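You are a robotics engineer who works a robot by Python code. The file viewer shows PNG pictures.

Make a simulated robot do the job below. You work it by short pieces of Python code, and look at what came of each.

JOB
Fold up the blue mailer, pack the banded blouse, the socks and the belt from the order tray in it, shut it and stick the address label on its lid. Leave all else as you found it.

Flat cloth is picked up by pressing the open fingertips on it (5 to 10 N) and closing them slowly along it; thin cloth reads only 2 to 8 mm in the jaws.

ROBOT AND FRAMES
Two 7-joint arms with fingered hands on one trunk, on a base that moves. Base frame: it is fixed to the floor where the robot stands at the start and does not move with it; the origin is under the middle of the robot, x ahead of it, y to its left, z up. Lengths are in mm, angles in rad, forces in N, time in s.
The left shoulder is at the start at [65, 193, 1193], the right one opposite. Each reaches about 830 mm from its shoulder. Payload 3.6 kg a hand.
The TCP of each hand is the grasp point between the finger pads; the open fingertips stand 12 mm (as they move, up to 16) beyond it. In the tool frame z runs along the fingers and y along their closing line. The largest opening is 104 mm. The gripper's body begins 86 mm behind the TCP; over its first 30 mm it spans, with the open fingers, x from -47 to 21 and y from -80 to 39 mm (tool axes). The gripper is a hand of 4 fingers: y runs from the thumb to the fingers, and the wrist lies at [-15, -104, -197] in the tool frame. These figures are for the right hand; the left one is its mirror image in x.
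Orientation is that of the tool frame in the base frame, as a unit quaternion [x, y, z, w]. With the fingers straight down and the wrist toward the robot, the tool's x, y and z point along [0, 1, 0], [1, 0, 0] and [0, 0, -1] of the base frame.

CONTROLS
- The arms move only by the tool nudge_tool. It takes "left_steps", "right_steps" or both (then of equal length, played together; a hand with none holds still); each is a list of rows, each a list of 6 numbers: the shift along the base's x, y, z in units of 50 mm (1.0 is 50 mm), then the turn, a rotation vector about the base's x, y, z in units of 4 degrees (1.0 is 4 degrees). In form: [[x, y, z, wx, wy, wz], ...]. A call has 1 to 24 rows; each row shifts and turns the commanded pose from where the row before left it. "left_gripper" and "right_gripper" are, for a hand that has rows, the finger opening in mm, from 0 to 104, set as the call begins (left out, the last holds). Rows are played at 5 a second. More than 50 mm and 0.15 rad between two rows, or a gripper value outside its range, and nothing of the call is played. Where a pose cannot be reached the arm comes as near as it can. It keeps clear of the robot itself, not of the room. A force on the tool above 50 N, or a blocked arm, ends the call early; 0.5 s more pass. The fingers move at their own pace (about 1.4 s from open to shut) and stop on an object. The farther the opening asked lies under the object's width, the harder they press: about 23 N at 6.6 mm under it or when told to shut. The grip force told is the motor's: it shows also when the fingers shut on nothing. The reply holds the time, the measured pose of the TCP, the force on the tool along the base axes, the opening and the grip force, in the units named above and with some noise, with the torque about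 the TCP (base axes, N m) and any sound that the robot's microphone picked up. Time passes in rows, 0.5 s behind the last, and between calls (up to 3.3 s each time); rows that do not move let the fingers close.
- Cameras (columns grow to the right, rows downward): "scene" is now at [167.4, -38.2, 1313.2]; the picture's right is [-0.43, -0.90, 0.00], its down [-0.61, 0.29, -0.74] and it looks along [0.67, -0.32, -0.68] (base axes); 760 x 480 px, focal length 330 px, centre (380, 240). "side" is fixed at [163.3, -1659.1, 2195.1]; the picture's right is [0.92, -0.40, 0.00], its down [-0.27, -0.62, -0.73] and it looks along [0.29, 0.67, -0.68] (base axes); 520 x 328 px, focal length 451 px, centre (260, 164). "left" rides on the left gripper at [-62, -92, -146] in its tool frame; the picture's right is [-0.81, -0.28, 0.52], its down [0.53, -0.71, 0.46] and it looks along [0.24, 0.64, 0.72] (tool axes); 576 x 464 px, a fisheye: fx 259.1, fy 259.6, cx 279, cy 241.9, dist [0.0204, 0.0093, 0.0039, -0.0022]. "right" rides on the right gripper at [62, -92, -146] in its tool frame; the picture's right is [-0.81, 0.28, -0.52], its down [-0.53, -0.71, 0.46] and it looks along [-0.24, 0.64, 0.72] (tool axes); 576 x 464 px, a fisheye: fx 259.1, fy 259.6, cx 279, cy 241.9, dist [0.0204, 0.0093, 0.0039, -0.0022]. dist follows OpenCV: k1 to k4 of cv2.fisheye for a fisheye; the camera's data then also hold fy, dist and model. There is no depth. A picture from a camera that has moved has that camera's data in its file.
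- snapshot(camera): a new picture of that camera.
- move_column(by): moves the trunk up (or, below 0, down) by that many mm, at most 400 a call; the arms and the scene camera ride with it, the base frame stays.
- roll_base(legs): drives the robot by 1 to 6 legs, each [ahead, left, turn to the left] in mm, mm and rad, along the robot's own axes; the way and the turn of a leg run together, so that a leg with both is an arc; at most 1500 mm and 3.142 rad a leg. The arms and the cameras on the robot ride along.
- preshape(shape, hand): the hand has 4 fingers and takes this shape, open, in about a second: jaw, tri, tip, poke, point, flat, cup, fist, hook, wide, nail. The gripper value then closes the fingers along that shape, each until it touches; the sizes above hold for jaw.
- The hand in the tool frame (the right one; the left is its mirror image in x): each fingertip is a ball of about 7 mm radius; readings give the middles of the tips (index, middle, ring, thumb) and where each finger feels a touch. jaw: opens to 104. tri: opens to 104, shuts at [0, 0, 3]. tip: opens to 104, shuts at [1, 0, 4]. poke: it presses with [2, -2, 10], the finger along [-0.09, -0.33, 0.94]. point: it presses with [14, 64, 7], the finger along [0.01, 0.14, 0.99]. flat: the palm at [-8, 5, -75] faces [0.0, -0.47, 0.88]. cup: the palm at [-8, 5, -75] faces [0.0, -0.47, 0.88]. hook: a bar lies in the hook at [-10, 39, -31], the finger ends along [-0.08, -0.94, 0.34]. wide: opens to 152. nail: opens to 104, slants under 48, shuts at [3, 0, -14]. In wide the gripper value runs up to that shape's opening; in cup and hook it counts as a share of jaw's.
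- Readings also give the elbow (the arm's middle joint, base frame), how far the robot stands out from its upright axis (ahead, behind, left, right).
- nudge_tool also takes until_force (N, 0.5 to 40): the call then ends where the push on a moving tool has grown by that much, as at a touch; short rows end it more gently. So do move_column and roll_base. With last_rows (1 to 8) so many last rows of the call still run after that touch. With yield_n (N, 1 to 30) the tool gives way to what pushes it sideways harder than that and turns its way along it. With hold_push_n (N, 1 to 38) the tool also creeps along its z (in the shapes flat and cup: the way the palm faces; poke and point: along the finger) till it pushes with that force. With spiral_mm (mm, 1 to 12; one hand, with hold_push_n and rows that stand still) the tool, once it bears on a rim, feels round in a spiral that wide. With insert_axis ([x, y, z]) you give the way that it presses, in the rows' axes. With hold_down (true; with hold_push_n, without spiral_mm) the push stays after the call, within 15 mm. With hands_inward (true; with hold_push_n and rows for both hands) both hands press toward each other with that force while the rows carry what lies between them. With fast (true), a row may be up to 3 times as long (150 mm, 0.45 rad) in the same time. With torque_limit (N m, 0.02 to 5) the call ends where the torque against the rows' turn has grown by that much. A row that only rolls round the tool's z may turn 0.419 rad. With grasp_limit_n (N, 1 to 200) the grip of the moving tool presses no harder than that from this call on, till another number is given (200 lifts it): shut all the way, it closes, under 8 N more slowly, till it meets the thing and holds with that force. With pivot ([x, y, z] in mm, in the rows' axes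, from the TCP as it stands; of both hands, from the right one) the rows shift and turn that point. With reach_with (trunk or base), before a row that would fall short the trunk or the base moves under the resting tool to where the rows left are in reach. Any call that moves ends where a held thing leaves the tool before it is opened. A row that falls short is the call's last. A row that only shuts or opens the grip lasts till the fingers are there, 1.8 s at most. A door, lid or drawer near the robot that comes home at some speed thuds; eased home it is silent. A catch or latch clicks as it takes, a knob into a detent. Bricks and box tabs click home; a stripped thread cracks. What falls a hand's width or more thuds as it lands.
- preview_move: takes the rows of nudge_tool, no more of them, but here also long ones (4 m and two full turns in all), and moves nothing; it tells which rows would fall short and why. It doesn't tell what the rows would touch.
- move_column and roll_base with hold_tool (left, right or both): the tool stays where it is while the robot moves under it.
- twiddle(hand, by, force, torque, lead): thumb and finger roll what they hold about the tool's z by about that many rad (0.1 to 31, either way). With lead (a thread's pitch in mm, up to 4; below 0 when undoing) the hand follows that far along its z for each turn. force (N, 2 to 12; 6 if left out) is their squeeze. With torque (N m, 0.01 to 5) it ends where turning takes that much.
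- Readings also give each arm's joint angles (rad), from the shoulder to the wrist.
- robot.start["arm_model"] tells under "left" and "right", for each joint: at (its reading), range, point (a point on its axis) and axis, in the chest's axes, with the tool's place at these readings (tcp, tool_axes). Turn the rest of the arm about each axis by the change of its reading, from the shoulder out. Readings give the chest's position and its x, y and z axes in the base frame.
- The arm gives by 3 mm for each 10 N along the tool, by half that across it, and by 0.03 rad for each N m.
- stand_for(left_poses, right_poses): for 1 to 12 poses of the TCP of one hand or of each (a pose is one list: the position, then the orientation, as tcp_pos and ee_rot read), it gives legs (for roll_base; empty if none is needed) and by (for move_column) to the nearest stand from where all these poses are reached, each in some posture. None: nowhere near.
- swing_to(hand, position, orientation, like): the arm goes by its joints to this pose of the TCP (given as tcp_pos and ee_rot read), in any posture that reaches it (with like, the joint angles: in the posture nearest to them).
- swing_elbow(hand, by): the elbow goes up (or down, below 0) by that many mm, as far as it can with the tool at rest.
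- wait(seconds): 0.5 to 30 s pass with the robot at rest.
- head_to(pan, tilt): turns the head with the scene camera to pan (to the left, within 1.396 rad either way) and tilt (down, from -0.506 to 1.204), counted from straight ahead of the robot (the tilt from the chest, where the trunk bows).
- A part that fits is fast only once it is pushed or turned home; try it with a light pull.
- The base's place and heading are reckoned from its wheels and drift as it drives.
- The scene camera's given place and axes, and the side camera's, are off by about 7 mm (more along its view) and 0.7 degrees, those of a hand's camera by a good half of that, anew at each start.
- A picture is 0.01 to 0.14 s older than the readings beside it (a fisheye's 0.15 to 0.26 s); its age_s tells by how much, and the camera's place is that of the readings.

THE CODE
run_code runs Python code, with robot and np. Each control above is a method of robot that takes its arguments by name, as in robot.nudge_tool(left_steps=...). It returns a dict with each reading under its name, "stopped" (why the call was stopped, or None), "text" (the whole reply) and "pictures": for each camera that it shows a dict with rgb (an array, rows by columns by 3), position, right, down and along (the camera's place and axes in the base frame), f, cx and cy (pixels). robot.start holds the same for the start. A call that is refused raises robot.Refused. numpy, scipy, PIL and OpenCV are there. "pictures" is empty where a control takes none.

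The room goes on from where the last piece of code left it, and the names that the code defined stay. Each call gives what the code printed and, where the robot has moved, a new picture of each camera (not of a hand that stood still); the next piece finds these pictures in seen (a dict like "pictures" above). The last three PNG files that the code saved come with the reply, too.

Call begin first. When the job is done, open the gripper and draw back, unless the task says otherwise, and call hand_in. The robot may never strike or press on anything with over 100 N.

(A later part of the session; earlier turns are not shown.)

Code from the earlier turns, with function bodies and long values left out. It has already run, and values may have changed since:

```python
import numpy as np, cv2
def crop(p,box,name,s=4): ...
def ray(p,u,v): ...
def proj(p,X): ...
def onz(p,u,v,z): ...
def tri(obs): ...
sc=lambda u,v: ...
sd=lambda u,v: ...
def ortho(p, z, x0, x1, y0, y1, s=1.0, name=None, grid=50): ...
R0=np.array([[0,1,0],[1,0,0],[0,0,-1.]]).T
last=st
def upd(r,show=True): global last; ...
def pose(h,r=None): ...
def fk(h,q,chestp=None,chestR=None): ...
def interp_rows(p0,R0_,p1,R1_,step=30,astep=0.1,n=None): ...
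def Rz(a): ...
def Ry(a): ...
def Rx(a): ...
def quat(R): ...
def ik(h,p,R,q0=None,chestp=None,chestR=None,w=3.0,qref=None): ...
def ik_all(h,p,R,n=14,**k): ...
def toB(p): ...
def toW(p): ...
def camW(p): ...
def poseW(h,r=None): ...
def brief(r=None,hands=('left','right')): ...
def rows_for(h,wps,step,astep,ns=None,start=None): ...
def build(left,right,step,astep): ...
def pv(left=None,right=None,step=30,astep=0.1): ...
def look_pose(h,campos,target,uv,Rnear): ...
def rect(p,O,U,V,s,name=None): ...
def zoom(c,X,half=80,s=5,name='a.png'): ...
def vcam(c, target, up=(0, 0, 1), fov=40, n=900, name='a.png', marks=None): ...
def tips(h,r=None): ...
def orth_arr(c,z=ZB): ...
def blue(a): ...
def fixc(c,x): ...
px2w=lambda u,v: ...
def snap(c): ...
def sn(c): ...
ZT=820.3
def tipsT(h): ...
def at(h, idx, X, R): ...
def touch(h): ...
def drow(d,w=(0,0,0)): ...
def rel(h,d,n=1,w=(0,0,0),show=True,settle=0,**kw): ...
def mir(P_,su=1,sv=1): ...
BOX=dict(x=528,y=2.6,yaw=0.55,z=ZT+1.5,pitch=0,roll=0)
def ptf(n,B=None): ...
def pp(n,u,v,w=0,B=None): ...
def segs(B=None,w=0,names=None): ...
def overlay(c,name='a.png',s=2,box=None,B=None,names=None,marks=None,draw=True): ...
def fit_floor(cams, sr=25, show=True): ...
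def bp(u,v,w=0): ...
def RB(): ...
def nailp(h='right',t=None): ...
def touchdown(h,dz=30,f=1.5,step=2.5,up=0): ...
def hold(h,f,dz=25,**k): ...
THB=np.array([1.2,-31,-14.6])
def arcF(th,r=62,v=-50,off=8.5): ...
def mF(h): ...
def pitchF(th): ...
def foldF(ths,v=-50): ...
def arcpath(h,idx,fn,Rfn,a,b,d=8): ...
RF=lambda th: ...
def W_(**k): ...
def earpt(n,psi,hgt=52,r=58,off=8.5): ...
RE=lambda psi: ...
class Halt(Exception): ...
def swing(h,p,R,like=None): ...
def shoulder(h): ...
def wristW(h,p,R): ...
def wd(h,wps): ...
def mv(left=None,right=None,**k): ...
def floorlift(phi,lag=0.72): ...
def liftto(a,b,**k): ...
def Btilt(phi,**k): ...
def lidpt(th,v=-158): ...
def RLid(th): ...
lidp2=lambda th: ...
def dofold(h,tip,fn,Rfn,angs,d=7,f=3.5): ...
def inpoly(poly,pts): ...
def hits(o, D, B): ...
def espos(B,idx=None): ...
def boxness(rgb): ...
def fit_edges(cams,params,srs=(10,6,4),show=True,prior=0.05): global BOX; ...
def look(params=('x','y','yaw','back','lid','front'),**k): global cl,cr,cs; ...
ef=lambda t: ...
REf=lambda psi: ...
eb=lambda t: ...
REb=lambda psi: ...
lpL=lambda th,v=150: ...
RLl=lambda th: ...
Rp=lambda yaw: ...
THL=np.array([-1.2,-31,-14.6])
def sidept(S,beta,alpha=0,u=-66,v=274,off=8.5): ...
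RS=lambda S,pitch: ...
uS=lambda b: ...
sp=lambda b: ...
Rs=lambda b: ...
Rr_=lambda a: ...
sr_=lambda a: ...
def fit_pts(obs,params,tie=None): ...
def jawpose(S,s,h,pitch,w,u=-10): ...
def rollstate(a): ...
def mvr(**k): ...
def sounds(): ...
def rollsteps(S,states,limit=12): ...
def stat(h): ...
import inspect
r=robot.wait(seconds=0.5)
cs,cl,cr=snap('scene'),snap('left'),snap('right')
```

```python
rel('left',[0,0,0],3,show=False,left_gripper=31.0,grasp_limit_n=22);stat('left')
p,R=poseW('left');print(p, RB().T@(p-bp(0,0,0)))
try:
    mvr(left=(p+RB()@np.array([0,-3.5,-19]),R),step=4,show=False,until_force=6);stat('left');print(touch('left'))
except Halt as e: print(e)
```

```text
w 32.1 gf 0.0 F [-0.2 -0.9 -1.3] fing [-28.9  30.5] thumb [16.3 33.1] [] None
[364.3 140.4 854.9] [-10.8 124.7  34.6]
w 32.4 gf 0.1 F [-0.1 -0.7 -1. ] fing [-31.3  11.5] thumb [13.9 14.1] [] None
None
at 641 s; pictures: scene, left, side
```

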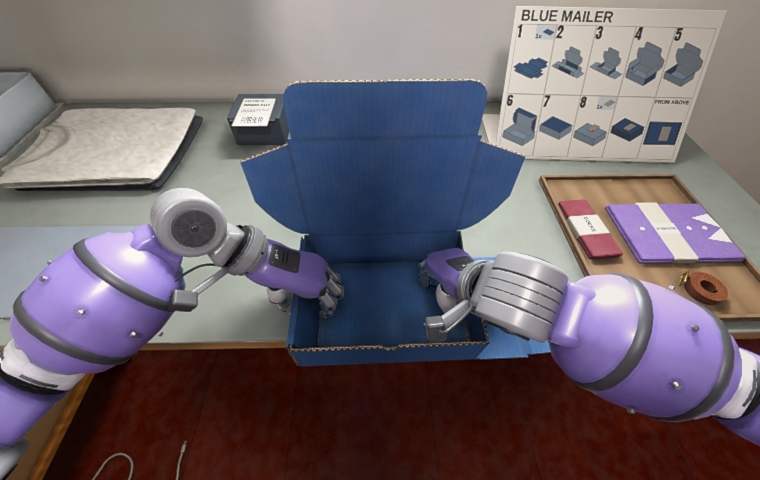

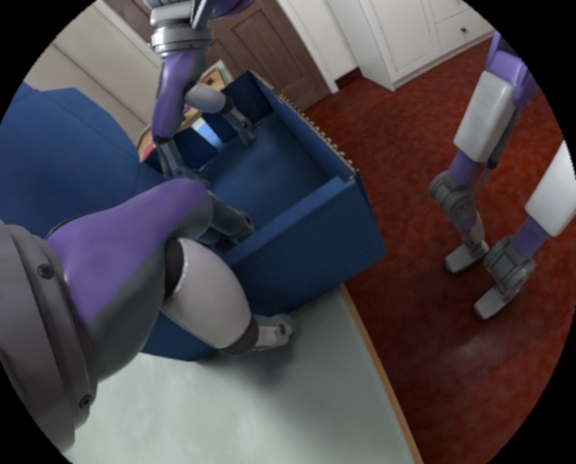

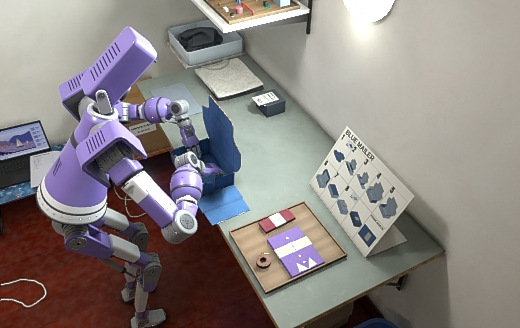

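```python
rel('left',[0,0,0],3,show=False,left_gripper=20.0,grasp_limit_n=200);stat('left');print(touch('left'))
rel('left',[0,0,0],4,show=False,left_gripper=8.0);stat('left');print(touch('left'))
print(last['text'][-300:])
```

```text
w 21.8 gf 6.8 F [-0.2  0.3  0.1] fing [-24.2  13.2] thumb [ 8.4 13.5] [] None
[[-5.8, 11.0, 4.5], [11.6, 11.9, 4.0], [27.4, 10.1, 1.1], [-1.1, -11.2, 1.5]]
w 16.0 gf 22.6 F [-0.   3.8  0. ] fing [-21.1  12.1] thumb [ 8.5 14.1] [] None
[[-5.9, 7.8, 3.5], [11.2, 7.5, 4.4], [27.7, 8.5, -0.4], [-0.9, -10.2, 2.3]]
.618]
trunk travel left (down, up): [-432.0, 104.0]
robot x, y, heading: [79.2, -270.1, 0.074]
stands out: [481.0, 260.0, 454.0, 470.0]
chest position: [124.3, -265.4, 1208.5]
chest axes: [[0.9019, 0.0654, -0.427], [-0.0725, 0.9974, -0.0006], [0.4259, 0.0315, 0.9042]]
head pan, tilt: [-0.002, 0.902]
at 644 s; pictures: scene, left, side
```

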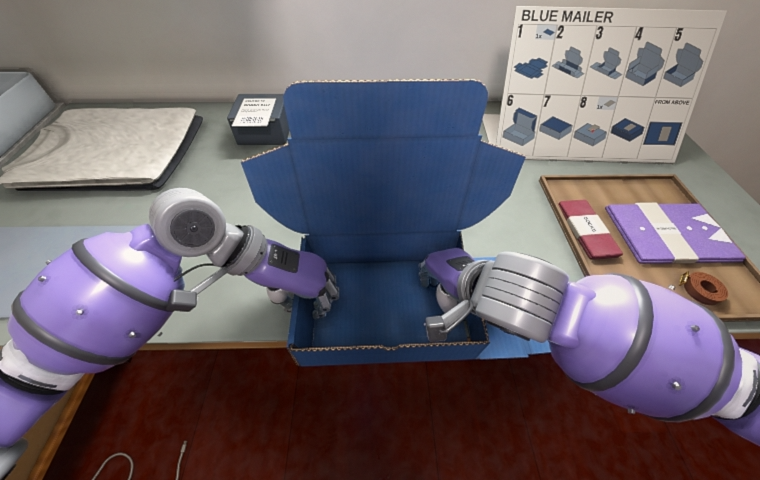

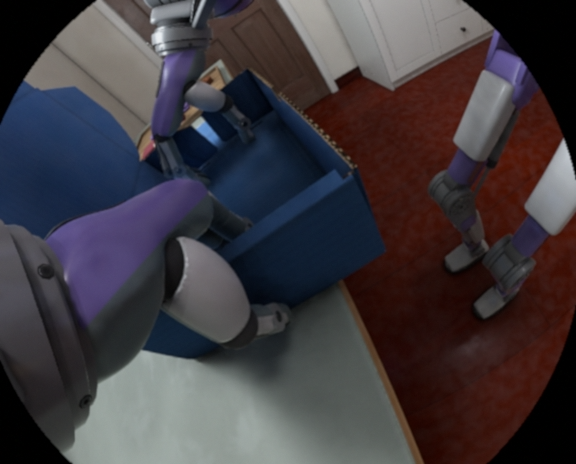

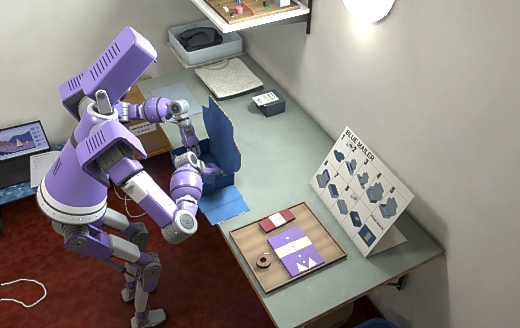

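```python
for i in range(3):
    rel('left',RB()@np.array([0,1.8,0]),1,show=False,settle=2,left_gripper=0.0);stat('left')
    if sounds() or last['left_grip_width']<11: break
print(touch('left'))
cr=snap('right');vcam(cr,bp(0,115,15),fov=50,name='a.png')
```

```text
w 15.8 gf 23.2 F [ 0.2  4.9 -0. ] fing [-17.9  13.2] thumb [ 9.3 13.4] [] None
w 15.3 gf 23.0 F [0.1 2.8 0.2] fing [-16.3  14.2] thumb [ 8.4 14.8] [] None
w 10.6 gf 23.3 F [0.2 3.3 0.1] fing [-11.6  11. ] thumb [ 7.2 11.6] [] None
[[-6.3, 5.9, 2.6], [10.8, 4.4, 3.0], [26.5, 4.8, -0.2], [-1.2, -4.3, 1.3]]
at 646 s; pictures: scene, left, side, a.png
```

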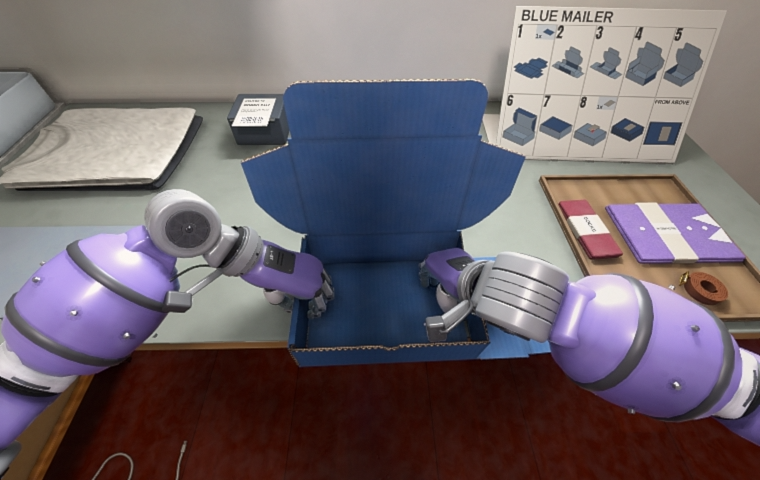

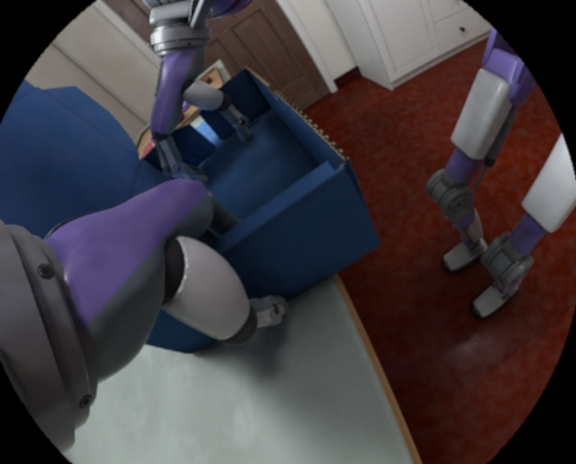

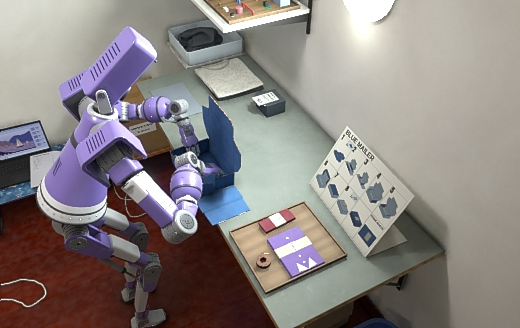

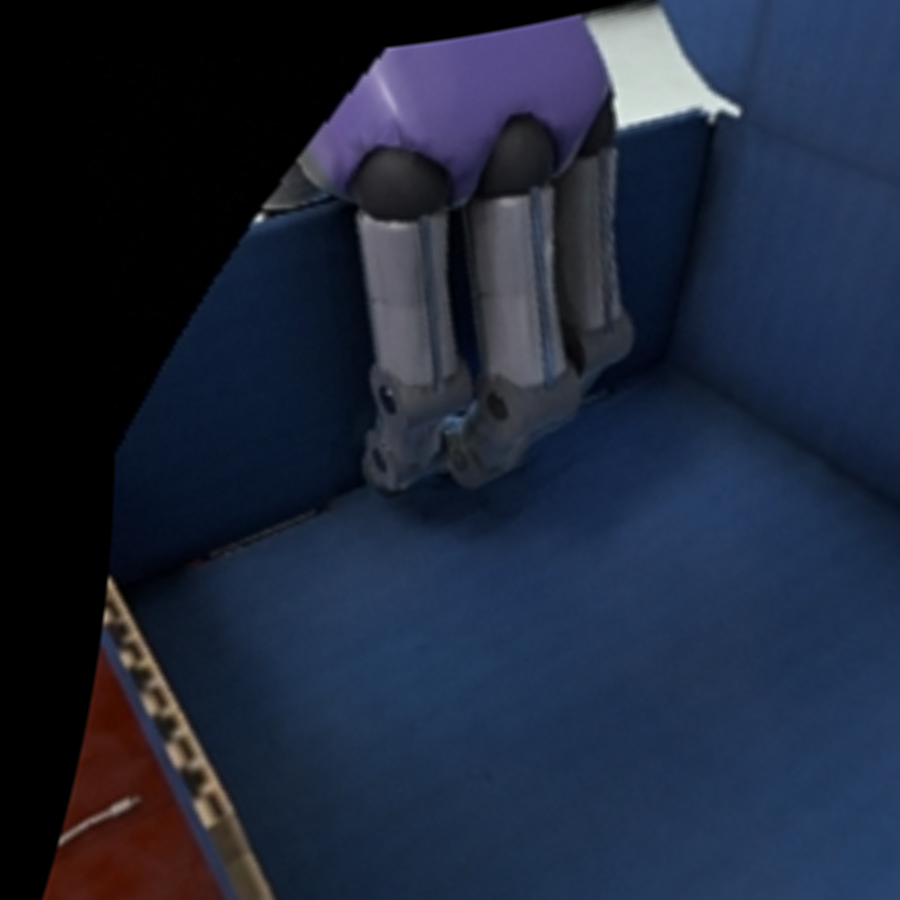

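```python
print([k for k in last.keys()])
print(last['text'][:200]); print(last['text'][-200:])
for i in range(2):
    rel('left',RB()@np.array([0,1.0,0]),1,show=False,settle=3,left_gripper=0.0);stat('left')
print(touch('left'),tipsT('left'))
cr=snap('right');vcam(cr,bp(-30,124,3),fov=25,name='a.png')
```

```text
['stopped', 'text', 'clock', 'left_tcp_pos', 'left_ee_rot', 'left_wrist_force', 'left_mean force', 'left_torque', 'left_grip_width', 'left_grip_force', 'left_shape', 'left_fingertips', 'left_touch', 'left_joint angles', 'left_elbow', 'right_tcp_pos', 'right_ee_rot', 'right_wrist_force', 'right_mean force', 'right_still pressing with', 'right_torque', 'right_grip_width', 'right_grip_force', 'right_shape', 'right_fingertips', 'right_touch', 'right_joint angles', 'right_elbow', "left joints allow a turn about the tool's z of", 'trunk travel left (down, up)', 'robot x, y, heading', 'stands out', 'chest position', 'chest axes', 'head pan, tilt', 'pictures']
clock: 646.5
left_tcp_pos: [464.2, -127.3, 833.9]
left_ee_rot: [0.999, 0.054, 0.001, -0.001]
left_wrist_force: [-0.2, 2.5, -0.7]
left_mean force: [-0.02, 3.29, 0.06]
left_torque: [-0.03, 0.03, -0.05]

s out: [481.0, 260.0, 458.0, 470.0]
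chest position: [124.4, -265.6, 1208.5]
chest axes: [[0.9019, 0.0654, -0.427], [-0.0725, 0.9974, -0.0004], [0.4259, 0.0313, 0.9042]]
head pan, tilt: [-0.002, 0.902]
w 10.6 gf 23.2 F [-0.4  2.7  0.1] fing [-11.7  11.2] thumb [ 7.1 11.8] [] None
w 9.8 gf 23.4 F [-1.3  0.6 -0. ] fing [-12.2  14.6] thumb [ 6.1 15.1] [] None
[[-5.7, 4.4, 3.3], [10.3, 5.4, 2.7], [27.2, 4.6, 0.4], [-1.0, -3.5, 0.5]] [[-5.4  9.9  3. ]
 [10.2  9.8  2.5]
 [26.9 10.1  0.1]
 [-1.3 -8.6  2. ]]
at 649 s; pictures: scene, side, a.png
```

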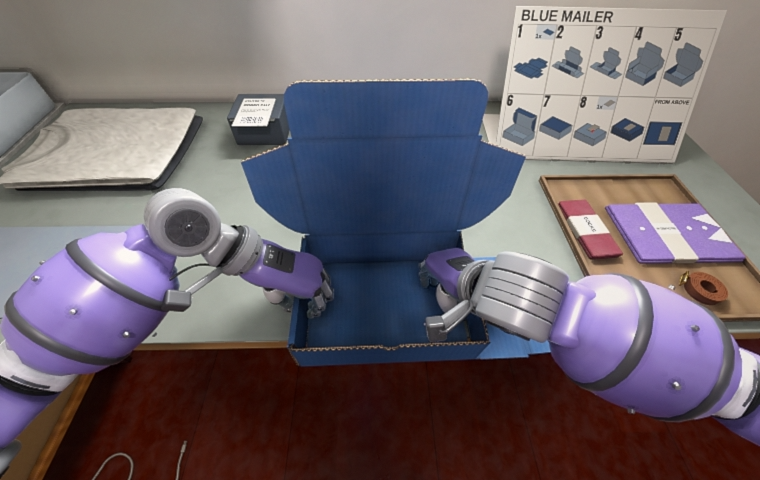

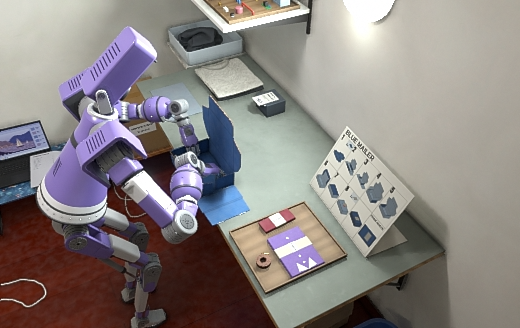

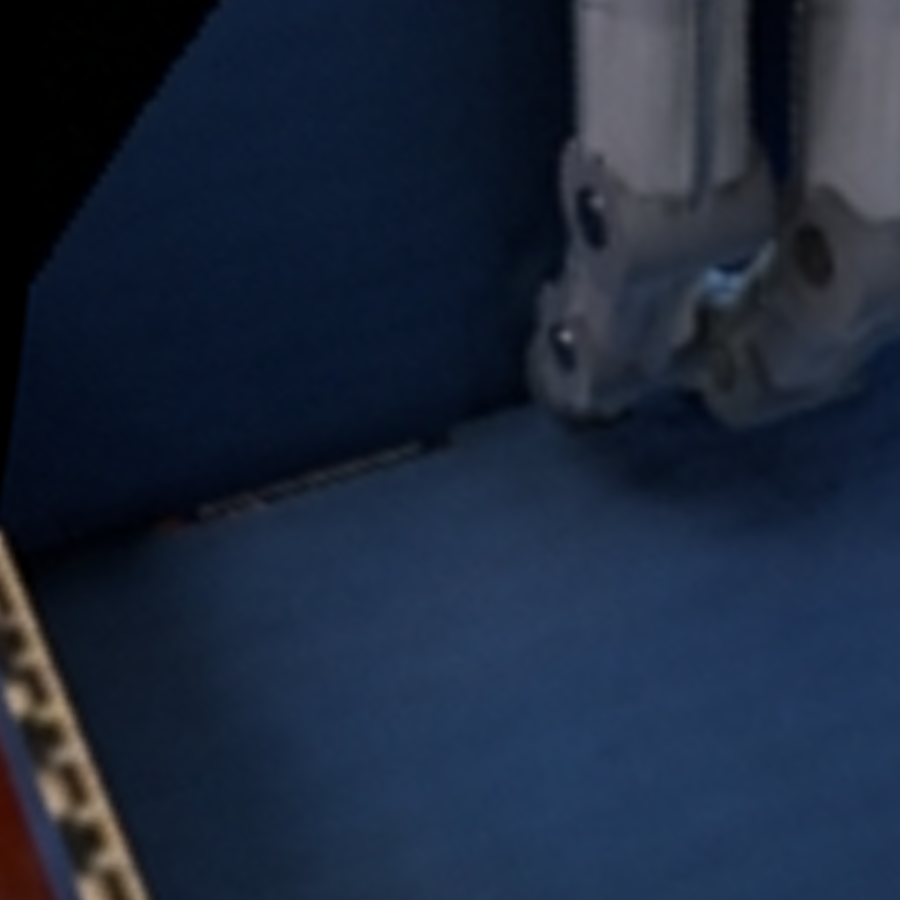

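```python
ALLS=[]
rel('left',[0,0,0],3,show=False,left_gripper=20.0);stat('left')
p,R=poseW('left')
mvr(left=(p+[0,0,30],R),step=8,show=False);stat('left')
cr=snap('right');vcam(cr,bp(0,124,10),fov=45,name='a.png')
rel('left',[0,0,0],3,show=False,left_gripper=0.0);stat('left')
for i in range(3):
    rel('left',[0,0,-2],1,show=False,settle=2);stat('left')
    if sounds() or mF('left')[2]>14: break
cr=snap('right');vcam(cr,bp(0,124,10),fov=45,name='b.png')
```

```text
w 20.0 gf 0.1 F [-0.3 -0.2 -0.9] fing [-18.9  13.7] thumb [15.9 14.7] ['heard: click, click'] None
w 20.0 gf 0.0 F [-0.2  1.   0.3] fing [-18.5  43.4] thumb [16.2 44.4] [] None
w 2.4 gf 23.3 F [ 0.2 -1.7  0.1] fing [-11.9  43. ] thumb [ 7.5 44.2] [] None
w 2.4 gf 22.9 F [-3.2 -2.3  3.5] fing [-12.   42.7] thumb [ 7.5 43.9] [] None
w 2.7 gf 22.8 F [-3.8 -2.   7.9] fing [-12.   41.5] thumb [ 7.5 42.7] [] None
w 2.7 gf 23.0 F [-3.8 -1.3 10.7] fing [-12.   41.4] thumb [ 7.5 42.6] [] None
at 656 s; pictures: scene, left, side, a.png, b.png
```

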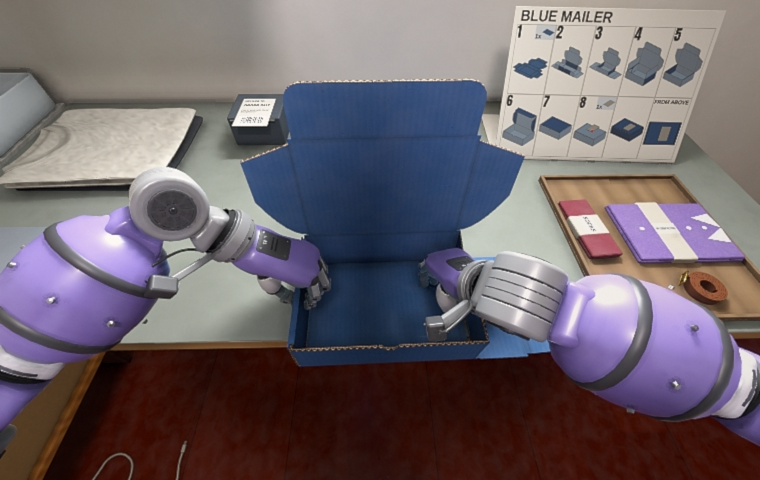

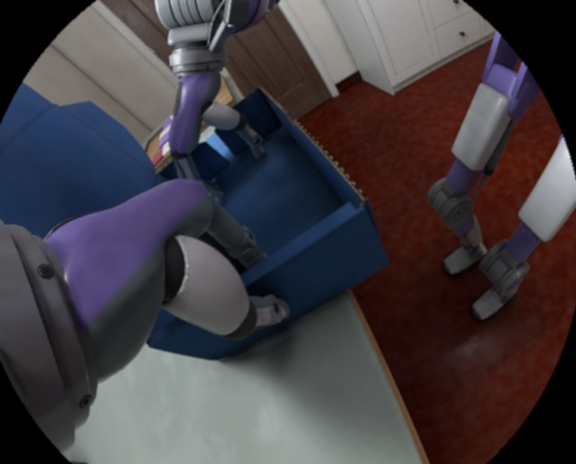

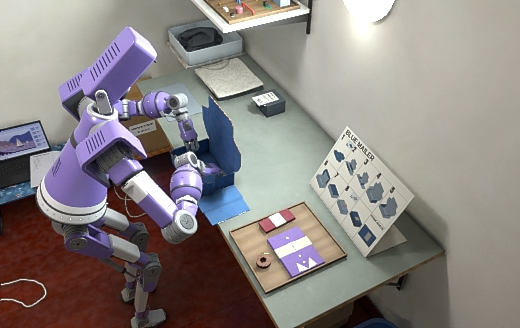

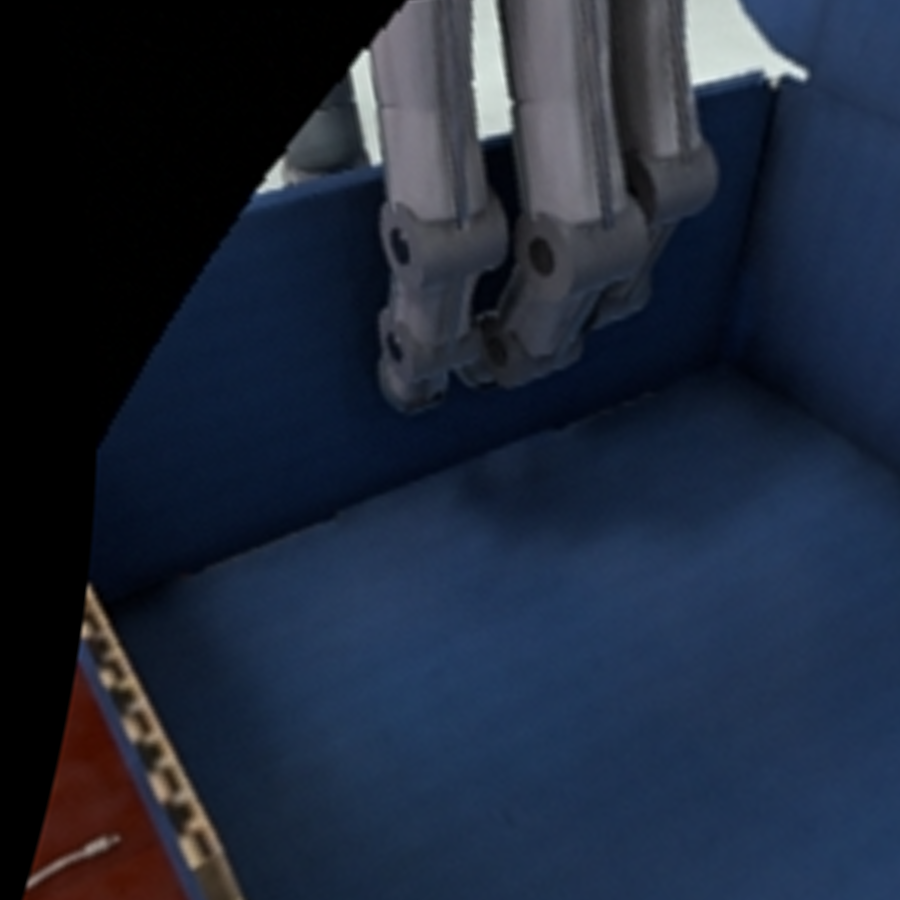

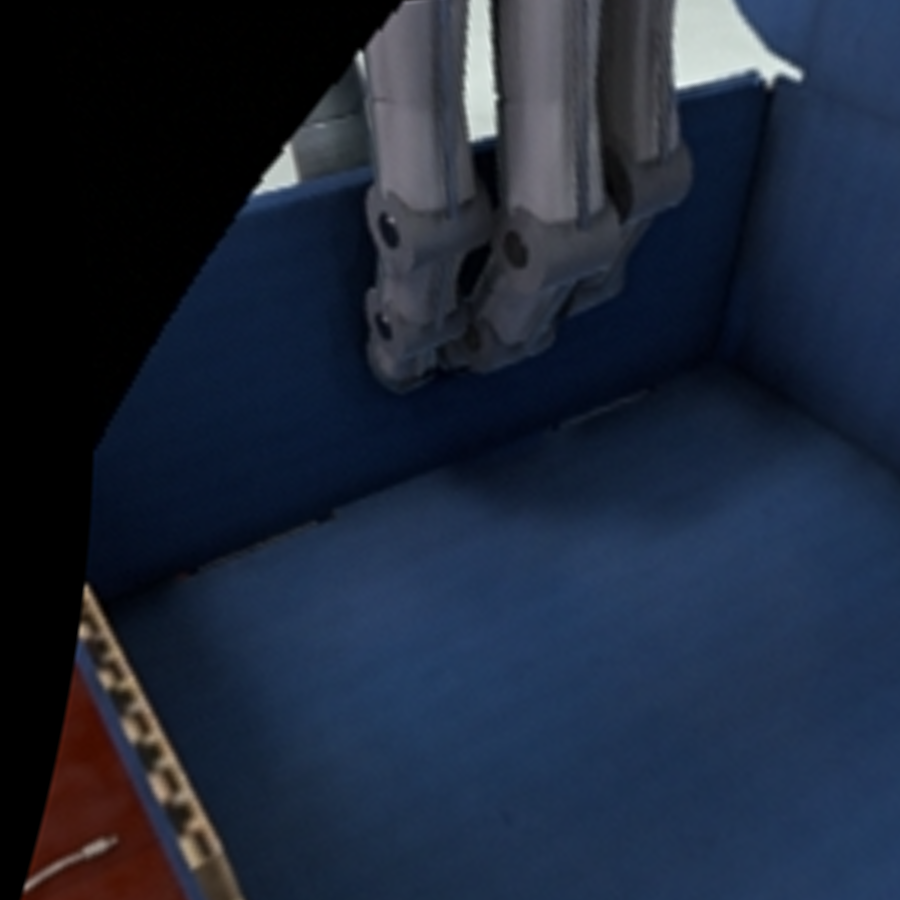

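```python
rel('left',[0,0,4],1,show=False,settle=1)
rel('left',[0,0,0],4,show=False,left_gripper=40.0);print(sounds())
p,R=poseW('left');mvr(left=(p+[0,0,90],R),step=15,show=False);print(sounds())
p,R=poseW('right');mvr(right=(p+[0,0,120],R),step=15,show=False);print(sounds())
BOX.update(inL=90,topL=90,sideL=90)
look(('x','y','yaw','back','lid','front'))
print(BOX)
overlay(cs,'a.png',s=2,box=(200,50,600,400))
overlay(cr,'b.png',s=2)
```

```text
[]
[]
[]
{'x': 379.6, 'y': 17.1, 'yaw': 1.8, 'back': 80.4, 'lid': 9.4, 'front': 88.0} n 595 med 0.99
{'x': 379.58685253604995, 'y': 17.075759254494624, 'yaw': 1.8465232502275792, 'z': 821.8, 'pitch': 0, 'roll': 0, 'front': 88.04402576265925, 'back': 80.37503244965916, 'lid': 9.447515337108992, 'tuck': 0.0, 'feL': 88.57765410720968, 'beL': 91, 'dustL': 0.0, 'sideL': 90, 'topL': 90, 'inL': 90, 'feR': 89, 'beR': 93, 'dustR': 0.0, 'sideR': 0.0, 'topR': 0.0, 'inR': 0.0}
at 663 s; pictures: scene, right, left, side, a.png, b.png
```

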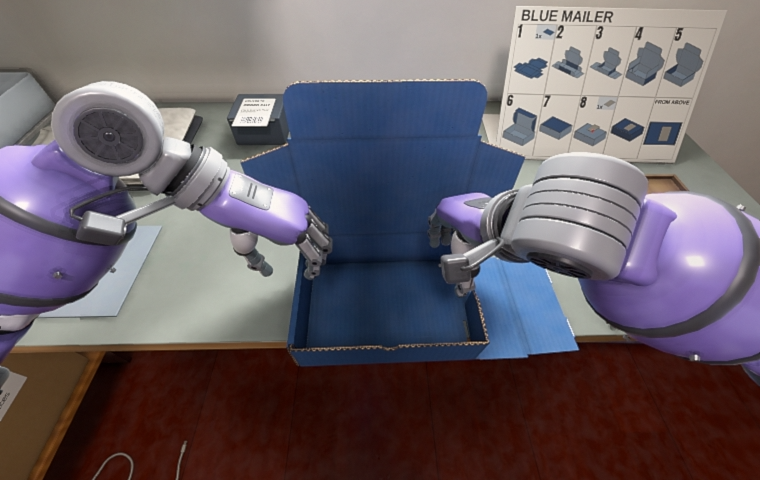

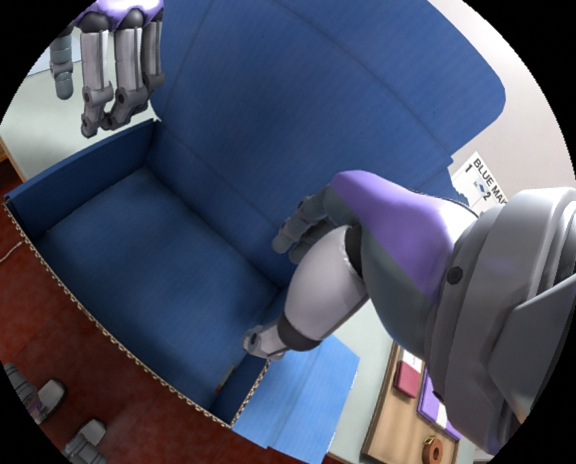

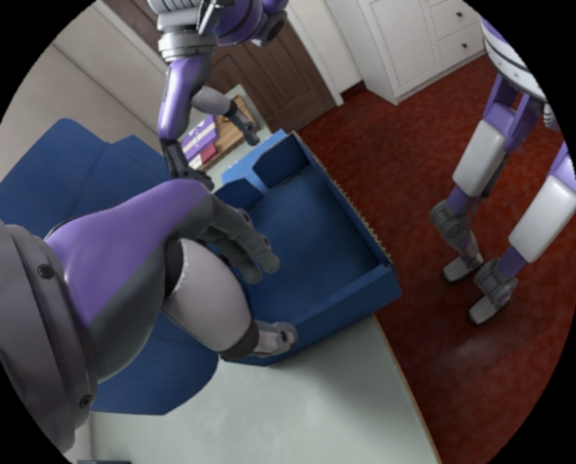

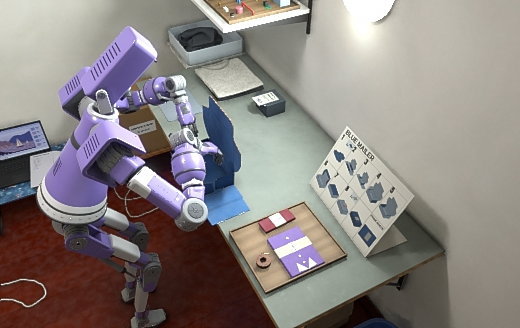

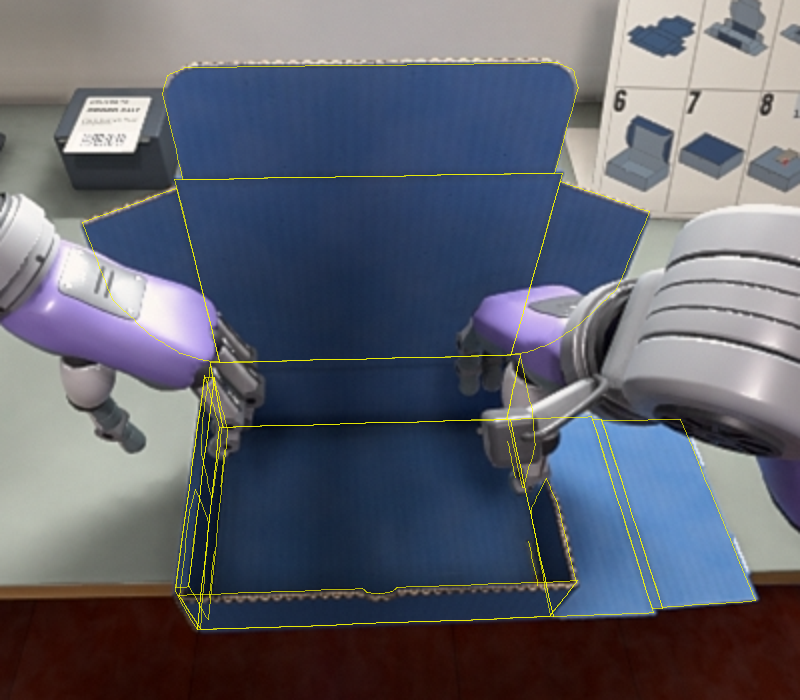

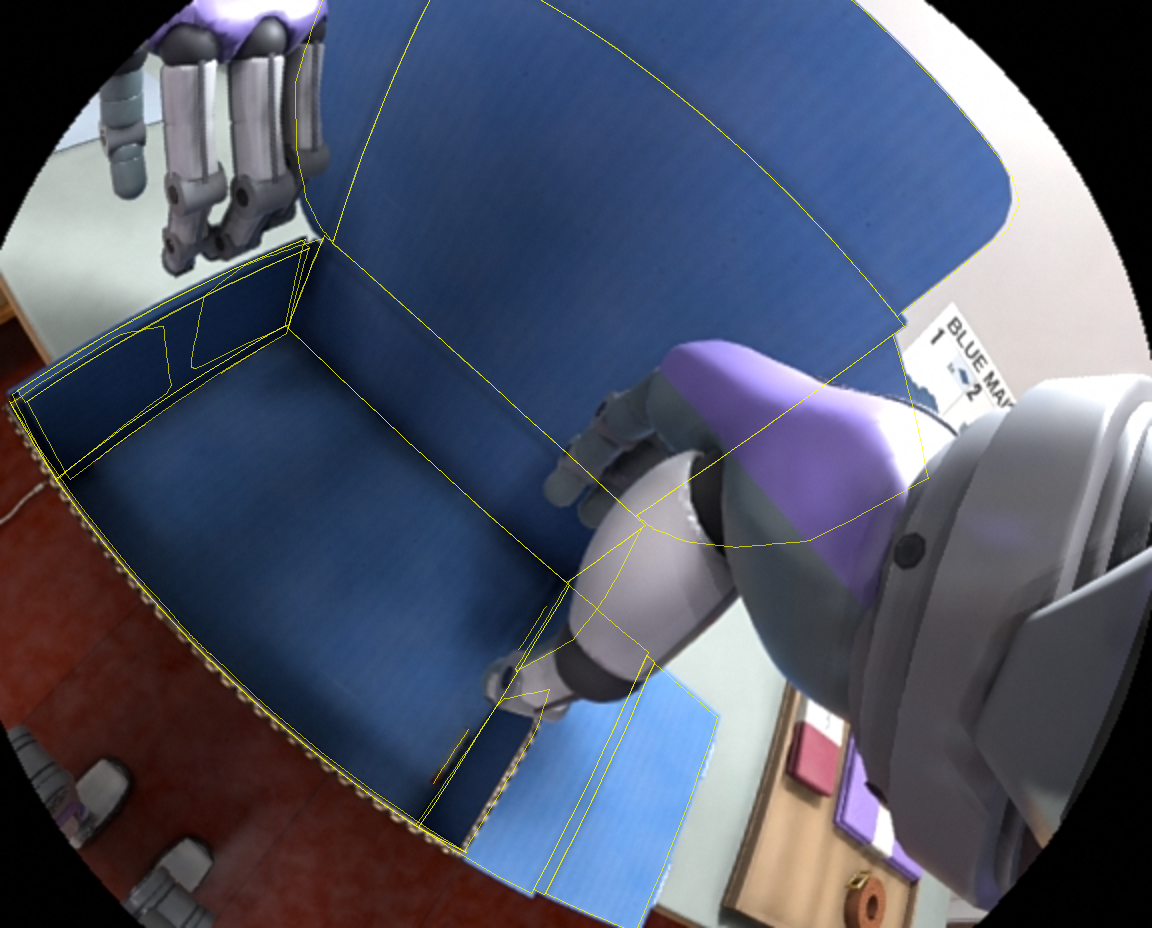

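```python
BOX.update(back=87,lid=2)
print(THB,THL,poseW('right'),poseW('left')[0])
pR=at('right',THB,sidept('R',0,u=-70)+[-25,-20,150],RS('R',25))
print(pR)
p,R=poseW('right')
wps=[(p+[-40,-60,20],R),pR]
print(wd('right',wps))
pv(right=wps)
```

```text
[  1.2 -31.  -14.6] [ -1.2 -31.  -14.6] (array([377.8, -64.3, 947.5]), array([[-0.2,  1. , -0. ],
       [ 1. ,  0.2, -0. ],
       [-0. , -0. , -1. ]])) [364.9 145.6 954.6]
(array([ 293.5, -244.8,  963.2]), array([[-1. , -0. , -0. ],
       [-0. ,  0.9,  0.4],
       [ 0. ,  0.4, -0.9]]))
[209. 395.]
right hand would fall short: row 2, 3, 4 (row 2: joint 4 at its end (1 is at the shoulder); short by 26.0 mm and 0.0 rad; another posture of the arm reaches the last pose; with reach_with the robot looks for a place from which the rows are in reach)
at 663 s; pictures: scene, side
```

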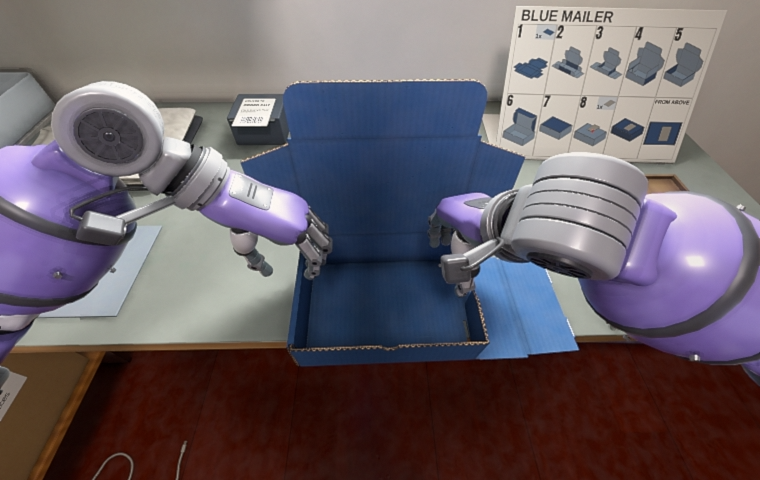

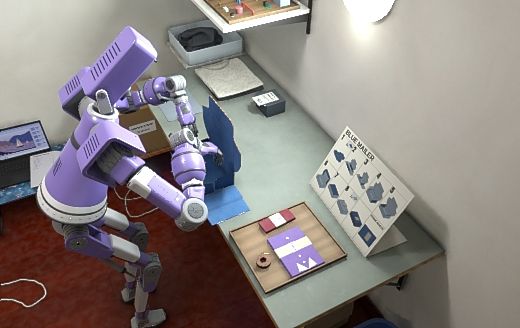

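```python
wps=[(p+[-10,-50,0],Rz(45)@Ry(-10)@R0),(p+[-40,-120,0],Rz(75)@Ry(-20)@R0),pR]
print(wd('right',wps)); pv(right=wps)
mv(right=wps,step=25,astep=0.1,rg=46)
upd(robot.preshape(shape='nail',hand='right'),False)
rel('right',[0,0,0],3,right_gripper=46.0,grasp_limit_n=12)
print(tipsT('right'))
```

```text
[265. 347. 395.]
every row is in reach
t=667.2 stop=None
 r pW=[ 295.  -245.5  963.7] F=[ 0.5 -1.1 -0.5] T=[0.02, -0.06, 0.0] w=46.2 gf=0.0
t=669.8 stop=None
 r pW=[ 295.1 -245.3  963.5] F=[-0.8 -0.   0.2] T=[0.04, -0.01, 0.0] w=46.0 gf=0.1
  * left_mean force: [-0.03, -0.11, 0.1]
  * right_mean force: [-0.06, 0.06, 0.05]
[[  1.1  30.5 -13.9]
 [ -9.7  -3.9 -48.1]
 [-25.1  -7.1 -55.2]
 [  0.6 -31.3 -15.5]]
at 670 s; pictures: scene, right, side
```

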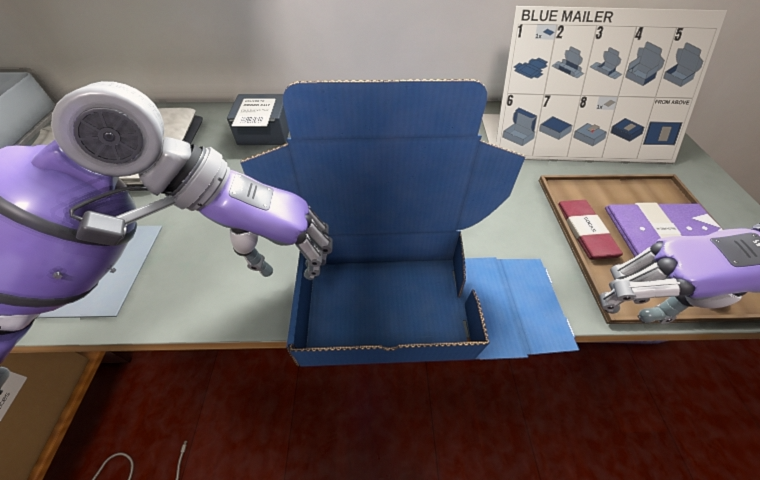

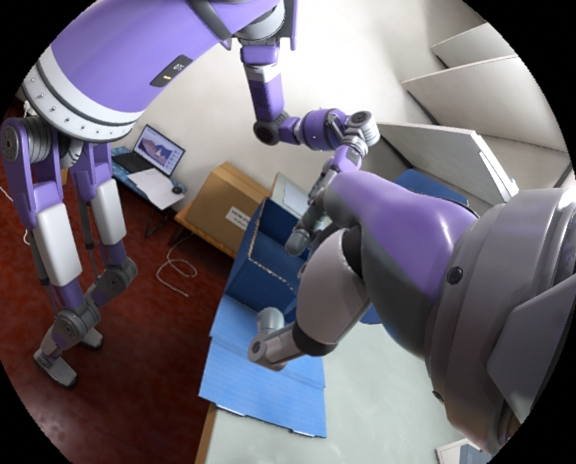

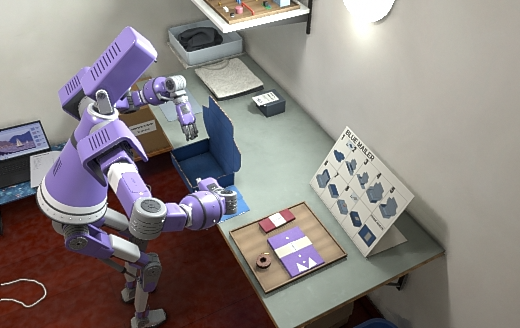

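```python
mv(left=jawpose('L',24,48,0,40),step=15,show=False,until_force=3);print(last['stopped']);stat('left')
rel('left',[0,0,0],6,show=False,left_gripper=0.0,grasp_limit_n=14);stat('left')
p,R=poseW('left')
mvr(left=(p+[0,35,0.5],Rz(-3.2)@R),step=5,astep=0.02,show=False);print(mF('left'))
BOX.update(y=BOX['y']+35,yaw=BOX['yaw']-3.2,x=BOX['x']-7)
rel('left',[0,0,0],4,show=False,left_gripper=40.0)
look(('x','y','yaw','front'))
overlay(cs,'a.png',s=2,box=(200,50,600,400))
ortho(cs,ZT,250,550,-400,300,1.5,'b.png')
```

```text
None
w 39.5 gf 0.0 F [-0.3 -0.1 -0.8] fing [-29.1  47.4] thumb [25.6 49. ] [] None
w 3.3 gf 13.8 F [ 0.1 -0.1  0. ] fing [-10.4  47. ] thumb [ 9.2 49.4] [] None
[-0.6 -0.2 -0.1]
{'x': 379.4, 'y': 54.7, 'yaw': 2.4, 'front': 87.5} n 531 med 0.88
at 681 s; pictures: scene, left, side, a.png, b.png
```

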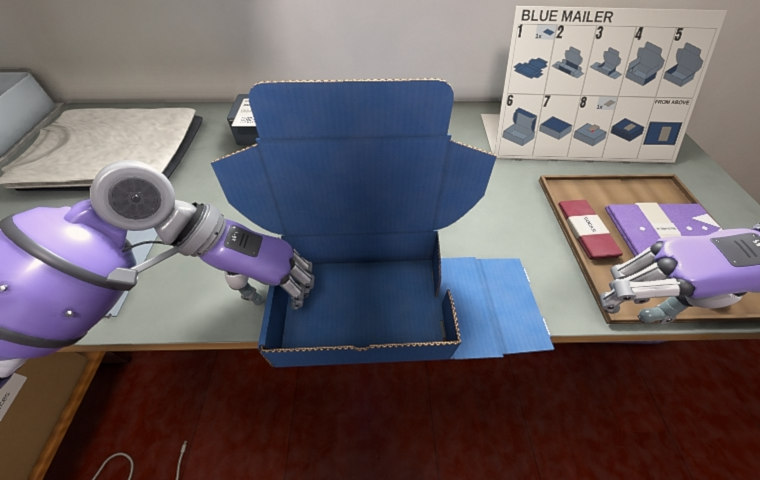

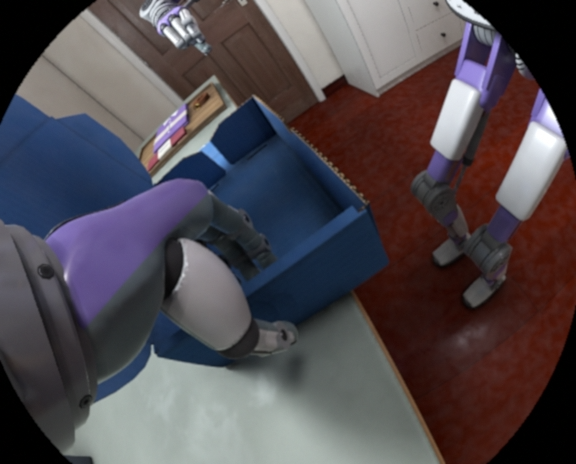

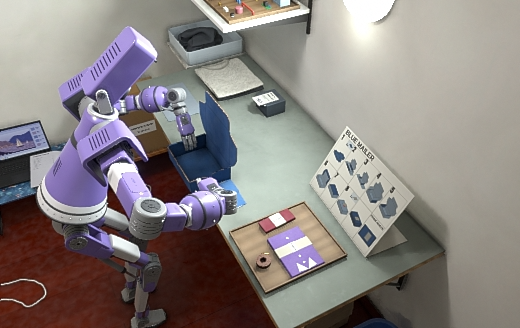

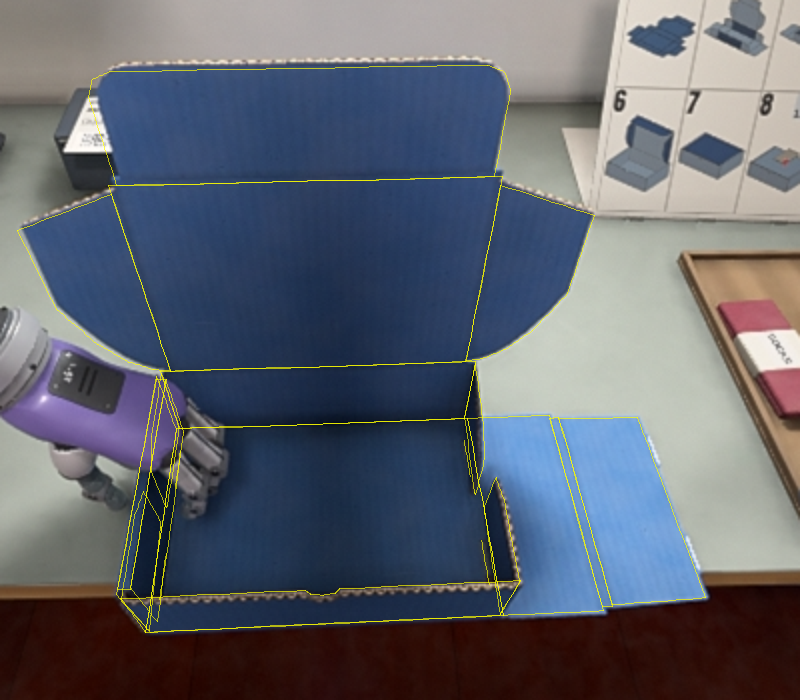

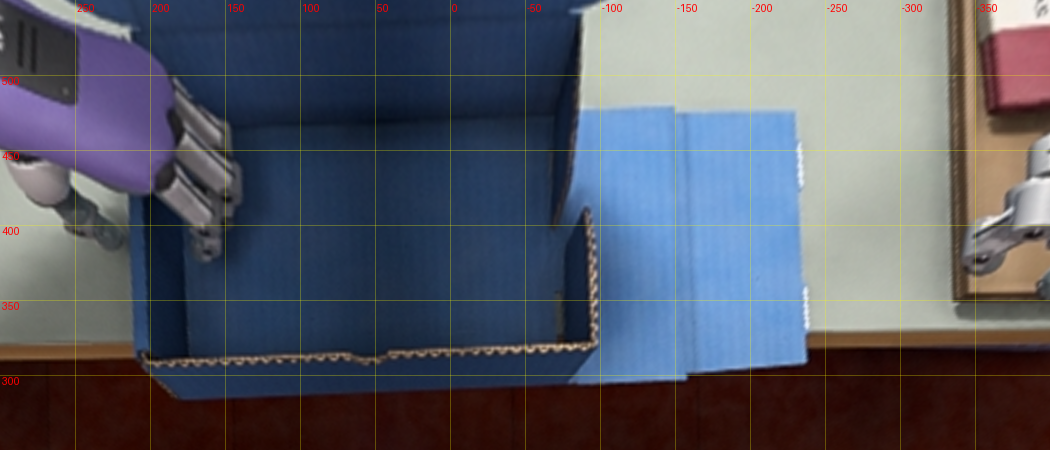

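```python
rel('left',[0,0,0],6,show=False,left_gripper=0.0,grasp_limit_n=14);stat('left')
p,R=poseW('left')
mvr(left=(p+[2,0,0.3],Rz(-3.6)@R),step=5,astep=0.015,show=False,settle=2);print(mF('left'))
BOX.update(yaw=BOX['yaw']-3.6,x=BOX['x']-6)
rel('left',[0,0,0],4,show=False,left_gripper=40.0)
p,R=poseW('left');mvr(left=(p+[0,0,55],R),step=15,show=False)
look(('x','y','yaw','front'))
overlay(cs,'a.png',s=2,box=(200,50,600,400))
ortho(cs,ZT,250,550,-400,300,1.5,'b.png')
```

```text
w 3.0 gf 14.4 F [-0.3 -0.   0.1] fing [-11.7  48.8] thumb [ 8.1 49.9] [] None
[-0.   0.8  0.1]
{'x': 388.0, 'y': 55.3, 'yaw': 5.0, 'front': 87.4} n 550 med 0.7
at 689 s; pictures: scene, left, side, a.png, b.png
```

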